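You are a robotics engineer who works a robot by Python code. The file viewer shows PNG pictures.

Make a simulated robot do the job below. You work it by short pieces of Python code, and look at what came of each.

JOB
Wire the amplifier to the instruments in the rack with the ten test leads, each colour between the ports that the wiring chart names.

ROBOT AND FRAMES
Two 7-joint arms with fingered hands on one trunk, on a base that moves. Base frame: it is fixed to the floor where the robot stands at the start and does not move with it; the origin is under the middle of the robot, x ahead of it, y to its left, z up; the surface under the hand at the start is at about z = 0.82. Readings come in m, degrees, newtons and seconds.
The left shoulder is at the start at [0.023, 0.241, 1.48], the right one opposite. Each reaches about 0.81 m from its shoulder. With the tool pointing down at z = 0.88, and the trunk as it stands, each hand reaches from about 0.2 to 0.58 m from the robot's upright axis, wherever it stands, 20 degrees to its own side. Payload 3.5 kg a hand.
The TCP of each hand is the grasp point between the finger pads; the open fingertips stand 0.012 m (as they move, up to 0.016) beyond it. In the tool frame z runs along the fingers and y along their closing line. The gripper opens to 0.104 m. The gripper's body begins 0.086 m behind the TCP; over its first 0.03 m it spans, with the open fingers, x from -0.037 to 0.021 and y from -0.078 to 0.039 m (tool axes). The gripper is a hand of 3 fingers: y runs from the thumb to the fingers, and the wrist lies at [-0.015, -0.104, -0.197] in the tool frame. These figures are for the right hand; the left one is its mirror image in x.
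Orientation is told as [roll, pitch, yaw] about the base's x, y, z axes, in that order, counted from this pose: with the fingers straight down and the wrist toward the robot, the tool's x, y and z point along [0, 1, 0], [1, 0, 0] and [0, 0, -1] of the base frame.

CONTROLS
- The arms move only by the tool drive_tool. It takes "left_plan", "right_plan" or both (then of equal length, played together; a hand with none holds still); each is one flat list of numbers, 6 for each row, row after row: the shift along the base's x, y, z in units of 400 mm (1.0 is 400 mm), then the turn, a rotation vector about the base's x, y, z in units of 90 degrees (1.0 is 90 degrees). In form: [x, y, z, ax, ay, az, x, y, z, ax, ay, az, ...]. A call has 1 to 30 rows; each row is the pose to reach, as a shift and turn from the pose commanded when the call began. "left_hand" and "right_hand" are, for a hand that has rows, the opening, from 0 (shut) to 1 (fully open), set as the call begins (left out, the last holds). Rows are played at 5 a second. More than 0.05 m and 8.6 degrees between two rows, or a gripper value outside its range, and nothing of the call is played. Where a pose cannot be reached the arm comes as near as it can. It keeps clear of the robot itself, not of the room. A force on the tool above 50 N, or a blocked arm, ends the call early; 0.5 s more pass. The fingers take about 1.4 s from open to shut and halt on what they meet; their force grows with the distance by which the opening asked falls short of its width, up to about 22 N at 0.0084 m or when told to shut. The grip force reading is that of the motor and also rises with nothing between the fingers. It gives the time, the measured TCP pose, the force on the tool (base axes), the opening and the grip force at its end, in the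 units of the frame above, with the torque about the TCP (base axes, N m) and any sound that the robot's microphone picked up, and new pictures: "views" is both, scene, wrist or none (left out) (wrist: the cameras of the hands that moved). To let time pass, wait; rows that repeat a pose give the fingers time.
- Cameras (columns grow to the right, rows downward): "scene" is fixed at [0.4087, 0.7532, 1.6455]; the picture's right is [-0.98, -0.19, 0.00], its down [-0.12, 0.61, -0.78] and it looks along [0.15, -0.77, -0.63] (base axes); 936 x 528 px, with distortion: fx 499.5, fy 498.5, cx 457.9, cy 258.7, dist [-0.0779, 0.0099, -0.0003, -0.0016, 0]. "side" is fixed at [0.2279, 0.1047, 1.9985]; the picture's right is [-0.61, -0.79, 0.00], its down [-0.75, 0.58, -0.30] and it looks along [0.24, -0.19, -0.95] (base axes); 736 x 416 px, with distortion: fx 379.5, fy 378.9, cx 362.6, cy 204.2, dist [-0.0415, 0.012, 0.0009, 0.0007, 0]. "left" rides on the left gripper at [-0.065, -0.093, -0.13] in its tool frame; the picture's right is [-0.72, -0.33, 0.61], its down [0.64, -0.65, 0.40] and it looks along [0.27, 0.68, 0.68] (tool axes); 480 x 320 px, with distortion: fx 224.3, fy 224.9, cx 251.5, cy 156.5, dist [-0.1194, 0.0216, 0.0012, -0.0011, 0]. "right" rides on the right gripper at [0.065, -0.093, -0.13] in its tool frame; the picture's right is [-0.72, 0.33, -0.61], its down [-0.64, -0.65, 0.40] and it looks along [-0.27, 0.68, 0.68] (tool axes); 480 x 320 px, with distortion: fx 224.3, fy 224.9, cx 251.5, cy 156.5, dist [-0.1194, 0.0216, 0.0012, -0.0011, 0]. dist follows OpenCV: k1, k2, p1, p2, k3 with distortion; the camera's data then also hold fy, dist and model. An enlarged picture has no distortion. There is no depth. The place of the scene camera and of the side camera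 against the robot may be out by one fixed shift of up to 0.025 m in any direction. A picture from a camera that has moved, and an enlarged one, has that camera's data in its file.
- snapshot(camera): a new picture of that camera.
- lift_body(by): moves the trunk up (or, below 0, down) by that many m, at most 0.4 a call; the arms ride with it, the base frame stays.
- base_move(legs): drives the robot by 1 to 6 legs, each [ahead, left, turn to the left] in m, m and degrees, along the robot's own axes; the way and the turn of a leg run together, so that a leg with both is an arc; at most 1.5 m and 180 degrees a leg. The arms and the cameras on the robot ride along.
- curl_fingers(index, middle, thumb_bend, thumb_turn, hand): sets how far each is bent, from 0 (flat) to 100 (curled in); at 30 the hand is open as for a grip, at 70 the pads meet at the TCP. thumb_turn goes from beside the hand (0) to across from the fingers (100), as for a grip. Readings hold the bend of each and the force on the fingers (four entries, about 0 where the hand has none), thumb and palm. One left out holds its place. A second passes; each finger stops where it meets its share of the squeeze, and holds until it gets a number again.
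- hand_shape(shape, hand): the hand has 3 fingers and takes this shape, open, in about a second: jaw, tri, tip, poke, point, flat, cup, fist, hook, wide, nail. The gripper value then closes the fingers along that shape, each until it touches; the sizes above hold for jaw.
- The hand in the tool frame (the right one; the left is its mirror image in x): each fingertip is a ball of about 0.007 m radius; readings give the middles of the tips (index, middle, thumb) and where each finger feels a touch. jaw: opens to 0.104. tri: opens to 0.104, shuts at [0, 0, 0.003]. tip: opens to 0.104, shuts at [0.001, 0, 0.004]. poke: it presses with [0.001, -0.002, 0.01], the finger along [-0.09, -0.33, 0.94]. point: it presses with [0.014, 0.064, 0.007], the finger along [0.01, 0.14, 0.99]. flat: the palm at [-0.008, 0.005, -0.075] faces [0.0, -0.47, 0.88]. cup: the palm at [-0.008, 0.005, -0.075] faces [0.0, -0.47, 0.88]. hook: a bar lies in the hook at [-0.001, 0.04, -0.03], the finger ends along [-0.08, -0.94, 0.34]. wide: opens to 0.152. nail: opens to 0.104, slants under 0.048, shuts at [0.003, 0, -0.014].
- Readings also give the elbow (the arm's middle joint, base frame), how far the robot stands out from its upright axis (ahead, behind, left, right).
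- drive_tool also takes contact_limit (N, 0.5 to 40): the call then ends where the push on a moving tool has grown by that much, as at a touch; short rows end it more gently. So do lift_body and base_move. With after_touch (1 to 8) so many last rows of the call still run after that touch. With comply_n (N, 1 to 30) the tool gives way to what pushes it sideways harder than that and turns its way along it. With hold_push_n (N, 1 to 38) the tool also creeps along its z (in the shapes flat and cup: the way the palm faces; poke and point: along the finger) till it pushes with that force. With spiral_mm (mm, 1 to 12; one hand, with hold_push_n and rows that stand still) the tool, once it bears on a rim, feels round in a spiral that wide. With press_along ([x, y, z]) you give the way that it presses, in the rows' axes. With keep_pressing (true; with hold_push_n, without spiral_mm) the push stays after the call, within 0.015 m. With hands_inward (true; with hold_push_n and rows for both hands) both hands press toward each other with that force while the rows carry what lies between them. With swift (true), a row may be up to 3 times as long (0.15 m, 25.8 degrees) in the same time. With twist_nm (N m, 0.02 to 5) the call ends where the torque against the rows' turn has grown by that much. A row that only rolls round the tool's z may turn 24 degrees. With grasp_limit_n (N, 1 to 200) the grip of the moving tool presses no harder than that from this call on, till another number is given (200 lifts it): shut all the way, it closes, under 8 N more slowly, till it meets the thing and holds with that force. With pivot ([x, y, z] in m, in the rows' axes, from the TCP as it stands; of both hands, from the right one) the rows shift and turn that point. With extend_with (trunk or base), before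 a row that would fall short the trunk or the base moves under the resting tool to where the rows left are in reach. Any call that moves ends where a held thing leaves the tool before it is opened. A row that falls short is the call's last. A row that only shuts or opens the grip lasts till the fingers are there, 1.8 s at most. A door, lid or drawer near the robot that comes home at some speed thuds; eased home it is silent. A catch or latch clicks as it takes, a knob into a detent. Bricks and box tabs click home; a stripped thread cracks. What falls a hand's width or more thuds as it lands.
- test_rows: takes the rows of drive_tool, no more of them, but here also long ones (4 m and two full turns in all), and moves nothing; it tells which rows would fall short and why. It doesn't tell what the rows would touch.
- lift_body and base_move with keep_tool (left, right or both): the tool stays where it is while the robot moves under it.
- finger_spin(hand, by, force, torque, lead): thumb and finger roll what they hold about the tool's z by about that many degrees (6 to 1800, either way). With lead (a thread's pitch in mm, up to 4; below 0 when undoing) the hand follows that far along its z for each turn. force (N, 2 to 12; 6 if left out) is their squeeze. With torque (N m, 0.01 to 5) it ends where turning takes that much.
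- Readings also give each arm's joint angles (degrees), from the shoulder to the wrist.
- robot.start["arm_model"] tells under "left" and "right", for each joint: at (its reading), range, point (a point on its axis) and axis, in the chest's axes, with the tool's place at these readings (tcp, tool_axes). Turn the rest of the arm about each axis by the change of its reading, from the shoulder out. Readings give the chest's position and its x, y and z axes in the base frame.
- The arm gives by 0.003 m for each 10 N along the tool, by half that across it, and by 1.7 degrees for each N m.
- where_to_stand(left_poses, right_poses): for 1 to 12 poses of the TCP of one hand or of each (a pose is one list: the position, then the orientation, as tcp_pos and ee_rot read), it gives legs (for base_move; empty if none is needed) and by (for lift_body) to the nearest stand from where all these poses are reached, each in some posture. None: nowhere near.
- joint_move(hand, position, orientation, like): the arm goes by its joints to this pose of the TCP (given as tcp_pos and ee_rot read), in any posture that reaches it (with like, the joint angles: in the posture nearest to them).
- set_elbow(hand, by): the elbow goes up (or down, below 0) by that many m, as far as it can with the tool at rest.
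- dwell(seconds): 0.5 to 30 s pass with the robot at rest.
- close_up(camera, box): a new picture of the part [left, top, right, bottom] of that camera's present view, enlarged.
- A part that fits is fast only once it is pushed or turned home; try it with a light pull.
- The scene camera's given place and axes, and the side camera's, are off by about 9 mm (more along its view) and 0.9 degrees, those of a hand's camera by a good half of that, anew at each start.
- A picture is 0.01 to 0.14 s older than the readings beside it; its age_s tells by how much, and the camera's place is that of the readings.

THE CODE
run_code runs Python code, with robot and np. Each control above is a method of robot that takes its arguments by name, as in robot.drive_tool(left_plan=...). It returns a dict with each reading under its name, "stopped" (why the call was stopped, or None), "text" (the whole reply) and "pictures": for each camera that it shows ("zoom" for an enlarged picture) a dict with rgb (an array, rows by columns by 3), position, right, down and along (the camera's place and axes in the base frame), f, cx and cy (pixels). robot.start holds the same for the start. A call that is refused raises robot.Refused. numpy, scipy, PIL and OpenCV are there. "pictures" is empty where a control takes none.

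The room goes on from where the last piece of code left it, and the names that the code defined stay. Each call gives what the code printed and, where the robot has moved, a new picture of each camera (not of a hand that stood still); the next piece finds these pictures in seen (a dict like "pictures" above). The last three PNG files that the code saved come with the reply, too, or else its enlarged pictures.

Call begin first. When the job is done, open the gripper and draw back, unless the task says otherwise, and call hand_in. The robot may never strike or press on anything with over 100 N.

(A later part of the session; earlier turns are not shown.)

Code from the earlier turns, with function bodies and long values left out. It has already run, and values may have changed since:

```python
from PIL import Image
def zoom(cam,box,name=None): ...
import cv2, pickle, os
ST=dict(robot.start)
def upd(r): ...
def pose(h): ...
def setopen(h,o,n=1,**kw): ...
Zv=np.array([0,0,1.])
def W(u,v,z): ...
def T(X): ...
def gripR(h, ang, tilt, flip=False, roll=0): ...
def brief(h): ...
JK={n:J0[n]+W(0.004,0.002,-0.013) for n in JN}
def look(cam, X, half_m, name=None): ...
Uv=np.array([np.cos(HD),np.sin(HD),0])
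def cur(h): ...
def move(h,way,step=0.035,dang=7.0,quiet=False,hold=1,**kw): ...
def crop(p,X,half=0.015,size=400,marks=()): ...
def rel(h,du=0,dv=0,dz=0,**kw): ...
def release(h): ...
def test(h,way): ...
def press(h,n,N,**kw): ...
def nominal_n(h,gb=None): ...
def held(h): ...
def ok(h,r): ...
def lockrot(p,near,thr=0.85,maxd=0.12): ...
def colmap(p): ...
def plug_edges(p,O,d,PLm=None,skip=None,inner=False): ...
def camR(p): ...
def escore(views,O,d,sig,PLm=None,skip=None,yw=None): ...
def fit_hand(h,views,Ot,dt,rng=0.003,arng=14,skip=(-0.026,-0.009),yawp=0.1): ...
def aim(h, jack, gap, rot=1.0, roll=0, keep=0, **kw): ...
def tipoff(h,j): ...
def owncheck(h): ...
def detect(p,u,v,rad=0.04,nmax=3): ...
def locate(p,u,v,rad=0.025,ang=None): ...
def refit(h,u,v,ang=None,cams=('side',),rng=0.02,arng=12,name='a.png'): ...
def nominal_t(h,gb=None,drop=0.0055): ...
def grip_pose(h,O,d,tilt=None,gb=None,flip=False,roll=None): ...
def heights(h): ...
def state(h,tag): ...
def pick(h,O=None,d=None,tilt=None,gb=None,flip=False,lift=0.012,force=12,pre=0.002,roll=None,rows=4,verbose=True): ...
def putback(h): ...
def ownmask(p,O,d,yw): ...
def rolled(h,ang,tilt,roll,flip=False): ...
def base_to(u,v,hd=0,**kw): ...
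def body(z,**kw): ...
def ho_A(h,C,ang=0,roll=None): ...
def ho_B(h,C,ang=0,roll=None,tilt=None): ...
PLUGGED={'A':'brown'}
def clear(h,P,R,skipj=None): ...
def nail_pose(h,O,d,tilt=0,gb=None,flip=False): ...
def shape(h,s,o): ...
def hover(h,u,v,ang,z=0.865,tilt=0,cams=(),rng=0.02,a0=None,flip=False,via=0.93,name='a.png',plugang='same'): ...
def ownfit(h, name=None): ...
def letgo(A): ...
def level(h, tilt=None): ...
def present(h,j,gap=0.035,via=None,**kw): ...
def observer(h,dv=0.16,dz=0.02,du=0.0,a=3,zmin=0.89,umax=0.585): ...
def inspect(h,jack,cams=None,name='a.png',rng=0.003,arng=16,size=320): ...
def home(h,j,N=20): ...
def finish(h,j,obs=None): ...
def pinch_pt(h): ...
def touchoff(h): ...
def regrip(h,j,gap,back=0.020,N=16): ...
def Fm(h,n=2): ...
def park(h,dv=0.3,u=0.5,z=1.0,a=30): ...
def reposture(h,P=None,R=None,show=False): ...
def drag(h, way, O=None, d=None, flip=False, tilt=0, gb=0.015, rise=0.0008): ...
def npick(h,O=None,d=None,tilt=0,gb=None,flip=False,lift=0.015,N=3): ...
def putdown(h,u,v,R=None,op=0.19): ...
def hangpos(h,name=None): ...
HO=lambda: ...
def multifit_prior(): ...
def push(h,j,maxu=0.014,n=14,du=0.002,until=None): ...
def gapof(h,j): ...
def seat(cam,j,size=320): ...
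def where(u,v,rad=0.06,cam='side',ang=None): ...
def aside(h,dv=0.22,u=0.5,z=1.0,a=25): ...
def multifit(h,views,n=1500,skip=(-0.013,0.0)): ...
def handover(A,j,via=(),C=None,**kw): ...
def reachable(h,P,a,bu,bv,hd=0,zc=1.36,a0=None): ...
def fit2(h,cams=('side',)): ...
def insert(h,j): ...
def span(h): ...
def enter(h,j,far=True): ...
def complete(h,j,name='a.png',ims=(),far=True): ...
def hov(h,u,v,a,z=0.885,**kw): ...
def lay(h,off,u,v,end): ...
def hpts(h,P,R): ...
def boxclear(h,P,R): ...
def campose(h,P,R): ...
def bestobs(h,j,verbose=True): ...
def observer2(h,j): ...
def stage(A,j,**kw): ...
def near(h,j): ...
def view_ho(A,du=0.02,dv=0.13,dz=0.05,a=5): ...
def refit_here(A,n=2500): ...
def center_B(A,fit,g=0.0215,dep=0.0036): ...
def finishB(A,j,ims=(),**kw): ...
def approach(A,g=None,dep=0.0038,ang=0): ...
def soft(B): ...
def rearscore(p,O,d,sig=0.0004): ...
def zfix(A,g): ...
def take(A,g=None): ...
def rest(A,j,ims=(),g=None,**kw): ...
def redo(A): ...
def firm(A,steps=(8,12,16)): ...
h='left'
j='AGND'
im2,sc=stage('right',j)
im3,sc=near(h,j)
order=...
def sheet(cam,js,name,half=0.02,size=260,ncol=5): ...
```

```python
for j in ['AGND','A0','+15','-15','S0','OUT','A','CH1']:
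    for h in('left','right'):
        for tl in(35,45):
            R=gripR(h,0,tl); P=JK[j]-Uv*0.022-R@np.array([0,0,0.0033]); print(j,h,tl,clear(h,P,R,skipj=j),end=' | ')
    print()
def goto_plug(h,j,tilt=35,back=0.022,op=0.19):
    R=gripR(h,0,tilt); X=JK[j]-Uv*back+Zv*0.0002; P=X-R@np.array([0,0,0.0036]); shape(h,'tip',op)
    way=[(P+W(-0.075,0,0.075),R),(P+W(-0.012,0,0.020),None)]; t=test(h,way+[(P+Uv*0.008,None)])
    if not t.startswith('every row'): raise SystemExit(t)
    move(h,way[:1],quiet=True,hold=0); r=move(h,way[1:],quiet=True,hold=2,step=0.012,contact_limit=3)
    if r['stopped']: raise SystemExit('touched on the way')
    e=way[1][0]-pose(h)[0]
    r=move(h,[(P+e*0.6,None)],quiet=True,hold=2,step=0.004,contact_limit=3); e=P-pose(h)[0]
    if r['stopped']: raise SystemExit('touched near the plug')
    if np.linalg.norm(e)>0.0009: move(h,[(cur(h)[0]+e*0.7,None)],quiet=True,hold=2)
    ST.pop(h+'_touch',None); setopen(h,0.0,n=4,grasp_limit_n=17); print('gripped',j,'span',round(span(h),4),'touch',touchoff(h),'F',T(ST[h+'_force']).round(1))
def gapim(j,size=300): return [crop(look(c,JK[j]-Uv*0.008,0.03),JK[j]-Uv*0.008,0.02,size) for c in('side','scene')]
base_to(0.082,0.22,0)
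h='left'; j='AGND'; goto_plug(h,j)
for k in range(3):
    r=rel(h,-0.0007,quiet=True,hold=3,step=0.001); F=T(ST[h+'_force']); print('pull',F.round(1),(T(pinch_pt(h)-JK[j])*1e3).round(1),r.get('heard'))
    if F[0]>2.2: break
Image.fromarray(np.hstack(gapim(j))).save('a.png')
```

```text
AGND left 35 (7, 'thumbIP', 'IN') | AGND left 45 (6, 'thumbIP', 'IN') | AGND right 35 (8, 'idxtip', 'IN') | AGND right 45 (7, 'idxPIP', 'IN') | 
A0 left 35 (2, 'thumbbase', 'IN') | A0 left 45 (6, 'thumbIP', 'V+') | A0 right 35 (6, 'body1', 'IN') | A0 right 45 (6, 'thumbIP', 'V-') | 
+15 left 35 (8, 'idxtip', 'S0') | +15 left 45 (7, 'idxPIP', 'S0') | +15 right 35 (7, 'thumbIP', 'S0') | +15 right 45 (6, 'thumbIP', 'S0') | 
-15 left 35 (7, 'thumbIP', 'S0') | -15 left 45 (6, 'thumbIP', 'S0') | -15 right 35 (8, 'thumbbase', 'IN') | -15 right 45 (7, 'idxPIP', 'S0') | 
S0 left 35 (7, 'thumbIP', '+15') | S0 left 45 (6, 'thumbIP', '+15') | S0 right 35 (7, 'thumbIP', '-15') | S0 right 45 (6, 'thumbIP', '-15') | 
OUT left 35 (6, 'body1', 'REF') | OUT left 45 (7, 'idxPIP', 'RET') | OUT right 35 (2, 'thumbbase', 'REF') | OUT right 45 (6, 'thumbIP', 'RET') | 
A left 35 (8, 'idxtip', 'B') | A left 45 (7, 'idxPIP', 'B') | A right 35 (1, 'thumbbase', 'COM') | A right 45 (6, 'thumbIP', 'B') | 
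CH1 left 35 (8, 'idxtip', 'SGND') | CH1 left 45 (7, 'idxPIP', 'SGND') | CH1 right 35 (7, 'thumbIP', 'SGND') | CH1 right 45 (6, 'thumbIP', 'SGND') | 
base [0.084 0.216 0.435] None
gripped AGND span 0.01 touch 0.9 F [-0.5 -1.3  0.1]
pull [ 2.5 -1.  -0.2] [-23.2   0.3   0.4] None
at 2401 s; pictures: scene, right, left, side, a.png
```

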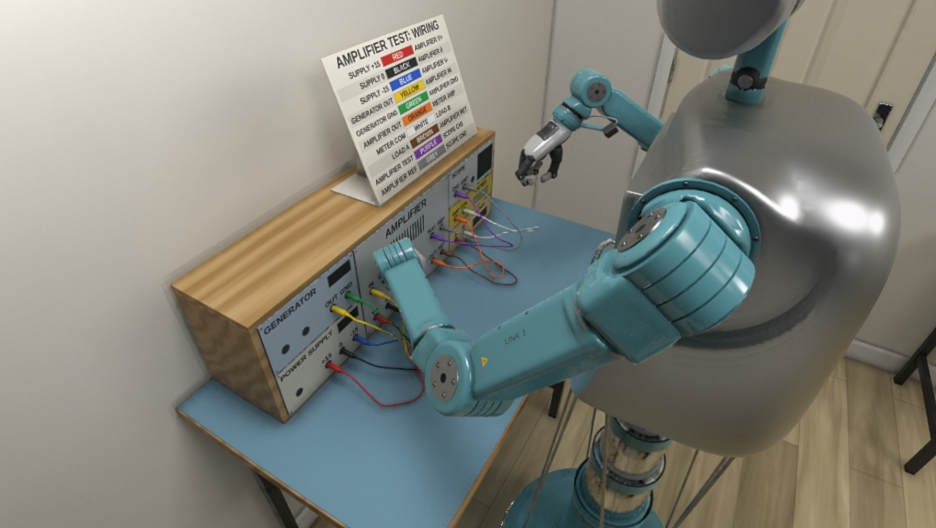

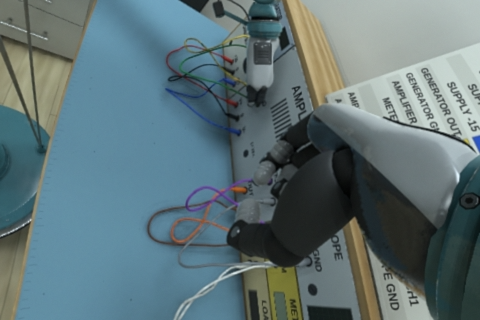

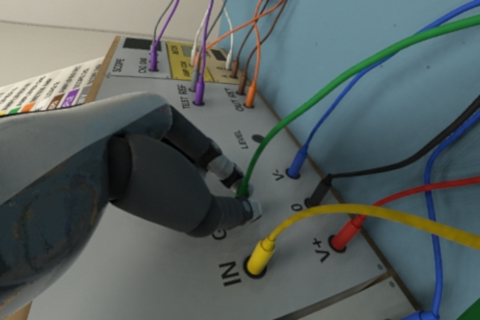

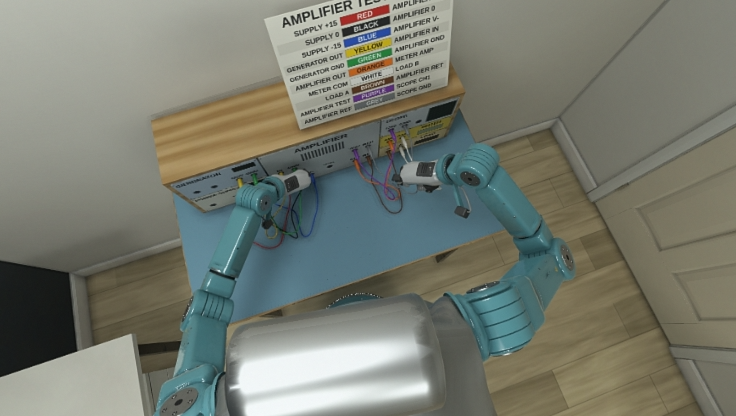

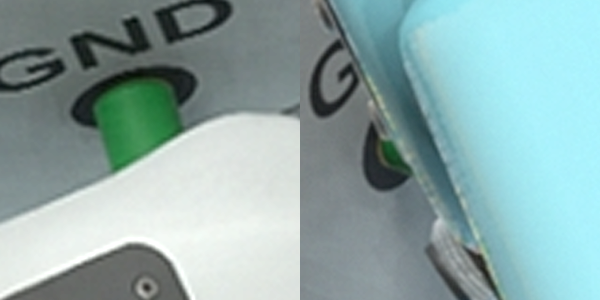

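```python
def press_home(h,j,N=12):
    log=[]; F=T(ST[h+'_force']); X0=T(pinch_pt(h)-JK[j])
    for i in range(7):
        r=rel(h,0.002,np.clip(F[1]*2e-4,-5e-4,5e-4),np.clip(F[2]*3e-4,-8e-4,1e-3),step=0.002,quiet=True,hold=3); F=T(ST[h+'_force']); X=T(pinch_pt(h)-JK[j])
        log.append('%.1f/%.0f%s'%(X[0]*1e3,-F[0],' '+str(r['heard']) if r.get('heard') else ''))
        if F[0]<-N or X[0]-X0[0]>0.006 or not held(h) or span(h)<0.007: break
    print(j,'press',log)
press_home(h,j); a=gapim(j); release(h); b=gapim(j)
Image.fromarray(np.hstack(a+b)).save('a.png')
```

```text
AGND press ['-22.4/3', '-22.8/6', '-20.9/8', '-20.1/9', '-17.8/11', '-17.2/13']
at 2414 s; pictures: scene, left, side, a.png
```

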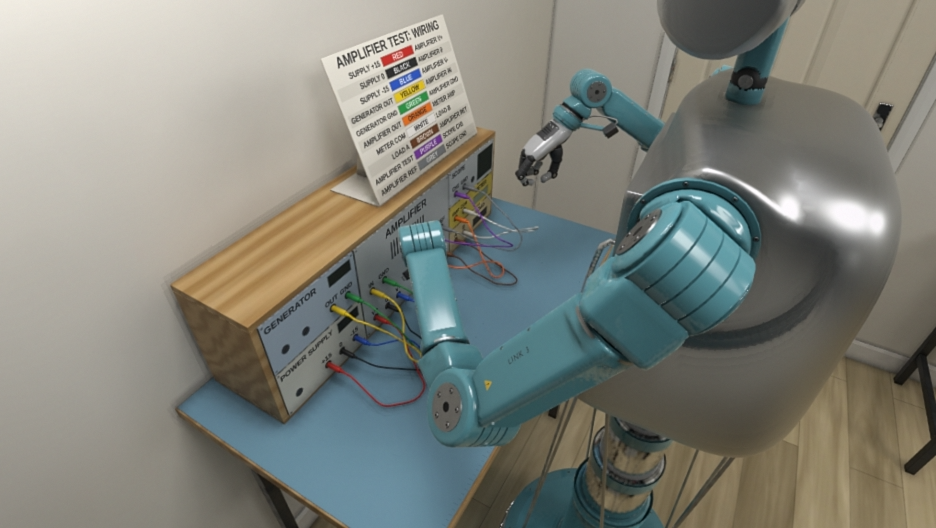

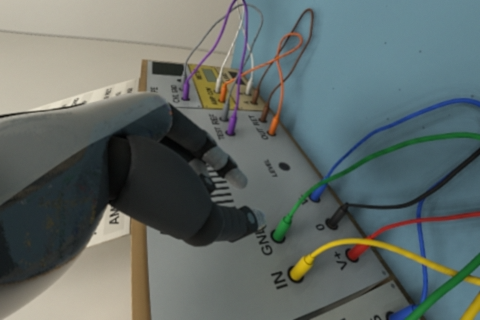

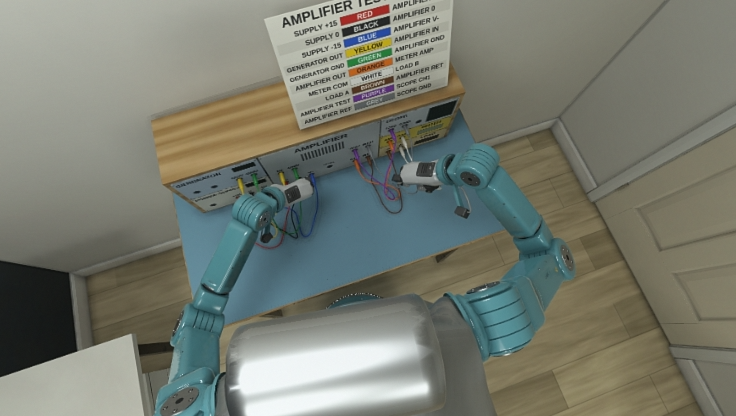

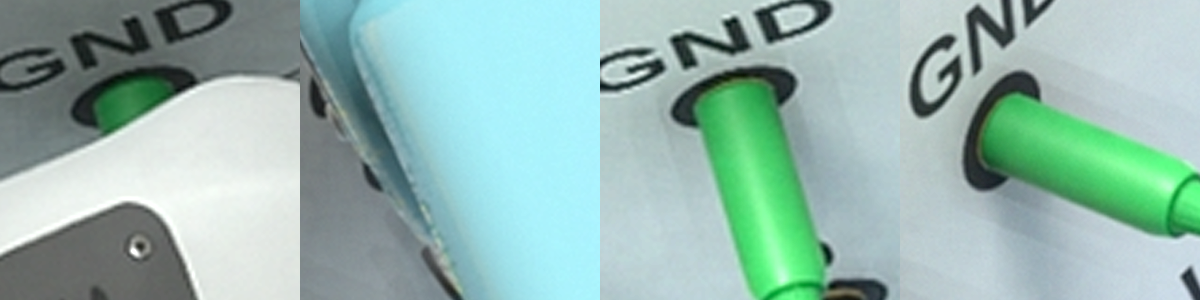

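```python
move('left',[(W(0.53,0.27,1.06),gripR('left',5,25)),(W(0.44,0.46,1.10),gripR('left',35,5))],quiet=True); reposture('left')
base_to(-0.10,0.18,0)
for h in('left','right'): shape(h,'jaw',1.0); setopen(h,1.0,n=6); print(brief(h))
upd(robot.dwell(seconds=5))
sheet('side',order,'a.png',size=220)
look('scene',W(0.62,0.16,0.92),0.26,'b.png');
```

```text
reposture [ 11.  44.  -3. 133.  65. -89. -17.] worst (178, 'midPIP', 'rack')
left uvz [0.4404 0.461  1.0999] F [-0.2 -0.1  0. ] open 0.0214 ff 0.1 q [ 11  46  -4 133  65 -87 -16] None
base [-0.101  0.184 -0.065] None
left uvz [0.2561 0.4245 1.1003] F [ 0.3 -0.1 -0.3] open 0.1038 ff 0.0 q [ 11  46  -4 133  65 -87 -16]
right uvz [ 0.2572 -0.0794  1.0998] F [0.4 0.  0. ] open 0.0962 ff 0.0 q [  8  47   2 132  68 -87 -20]
at 2442 s; pictures: scene, right, left, side, a.png, b.png
```

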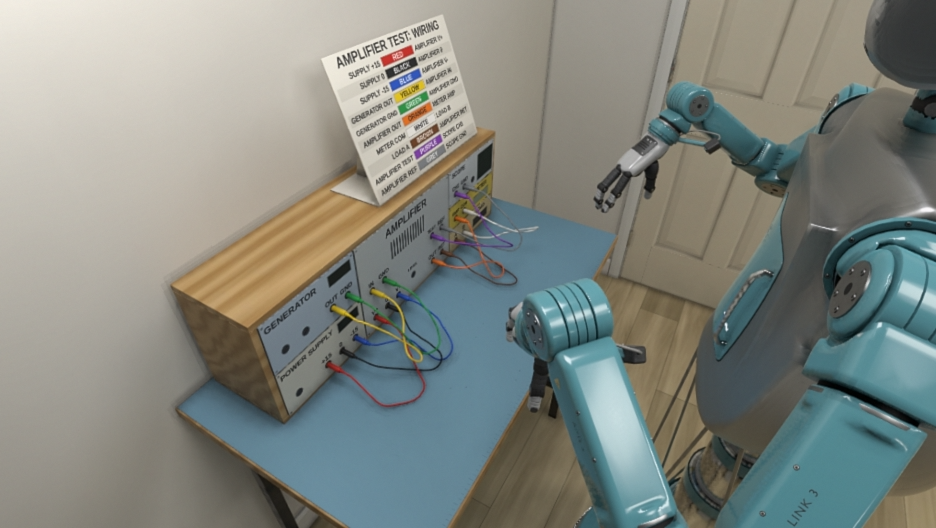

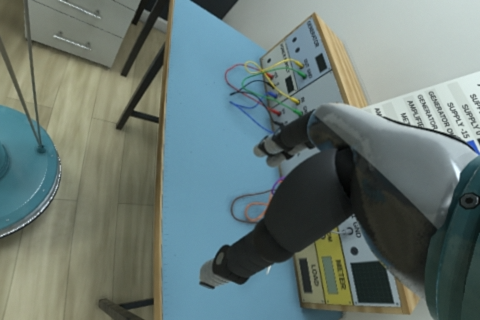

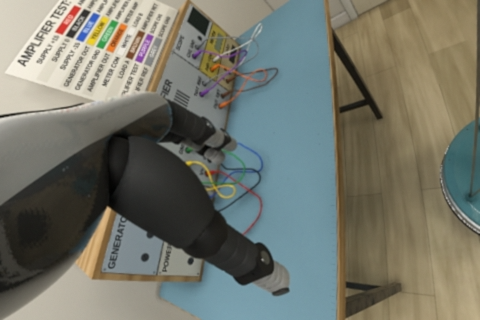

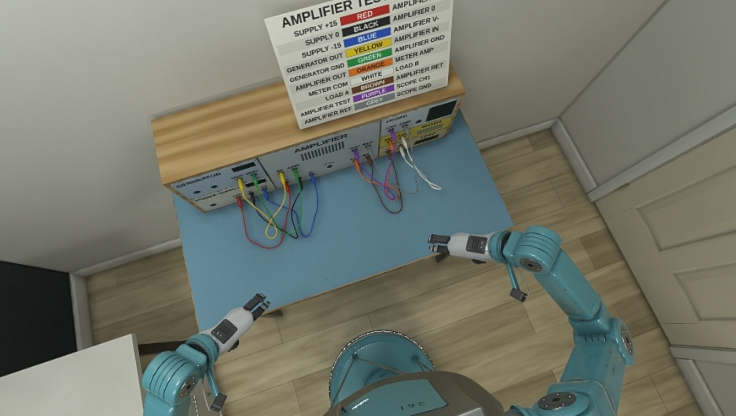

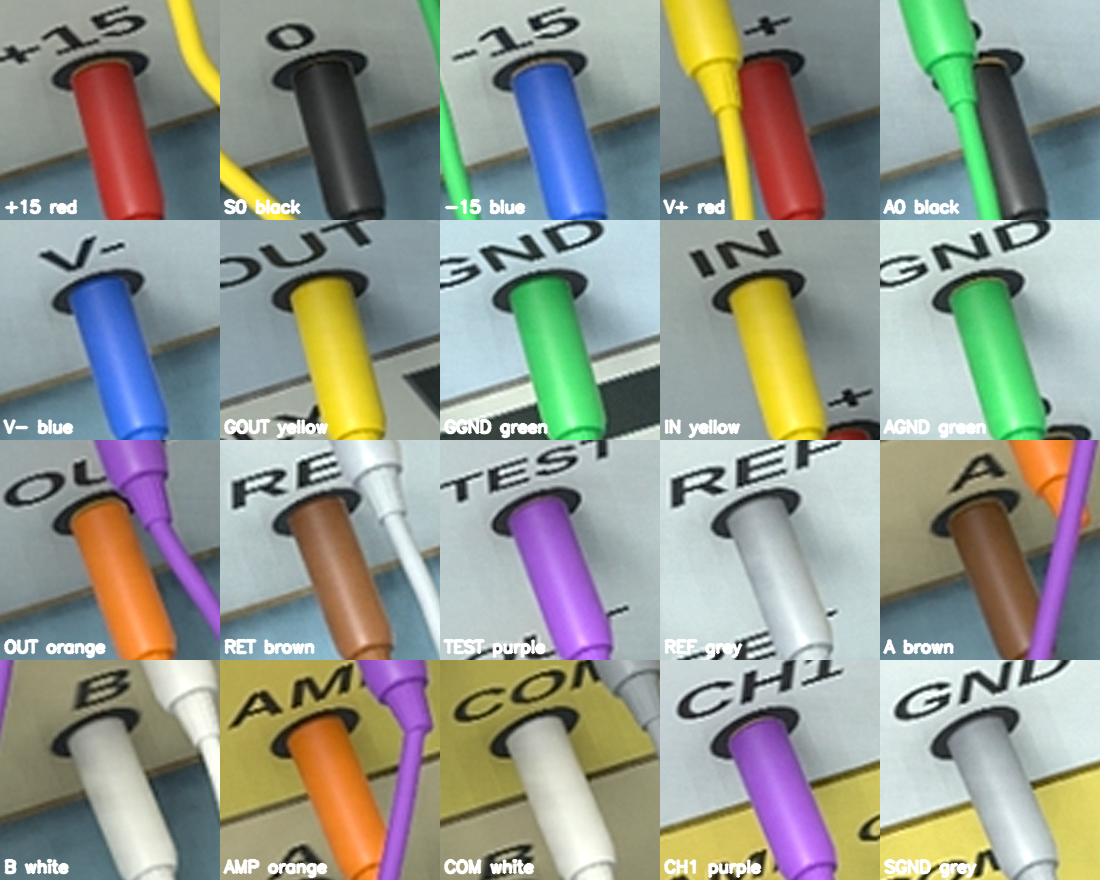

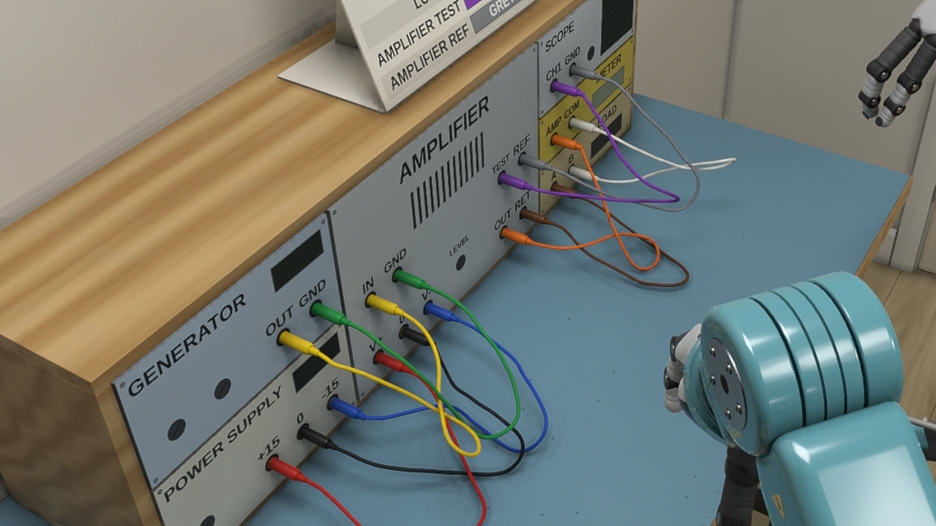

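Request:
hand_in()

```text
Handed in.
```

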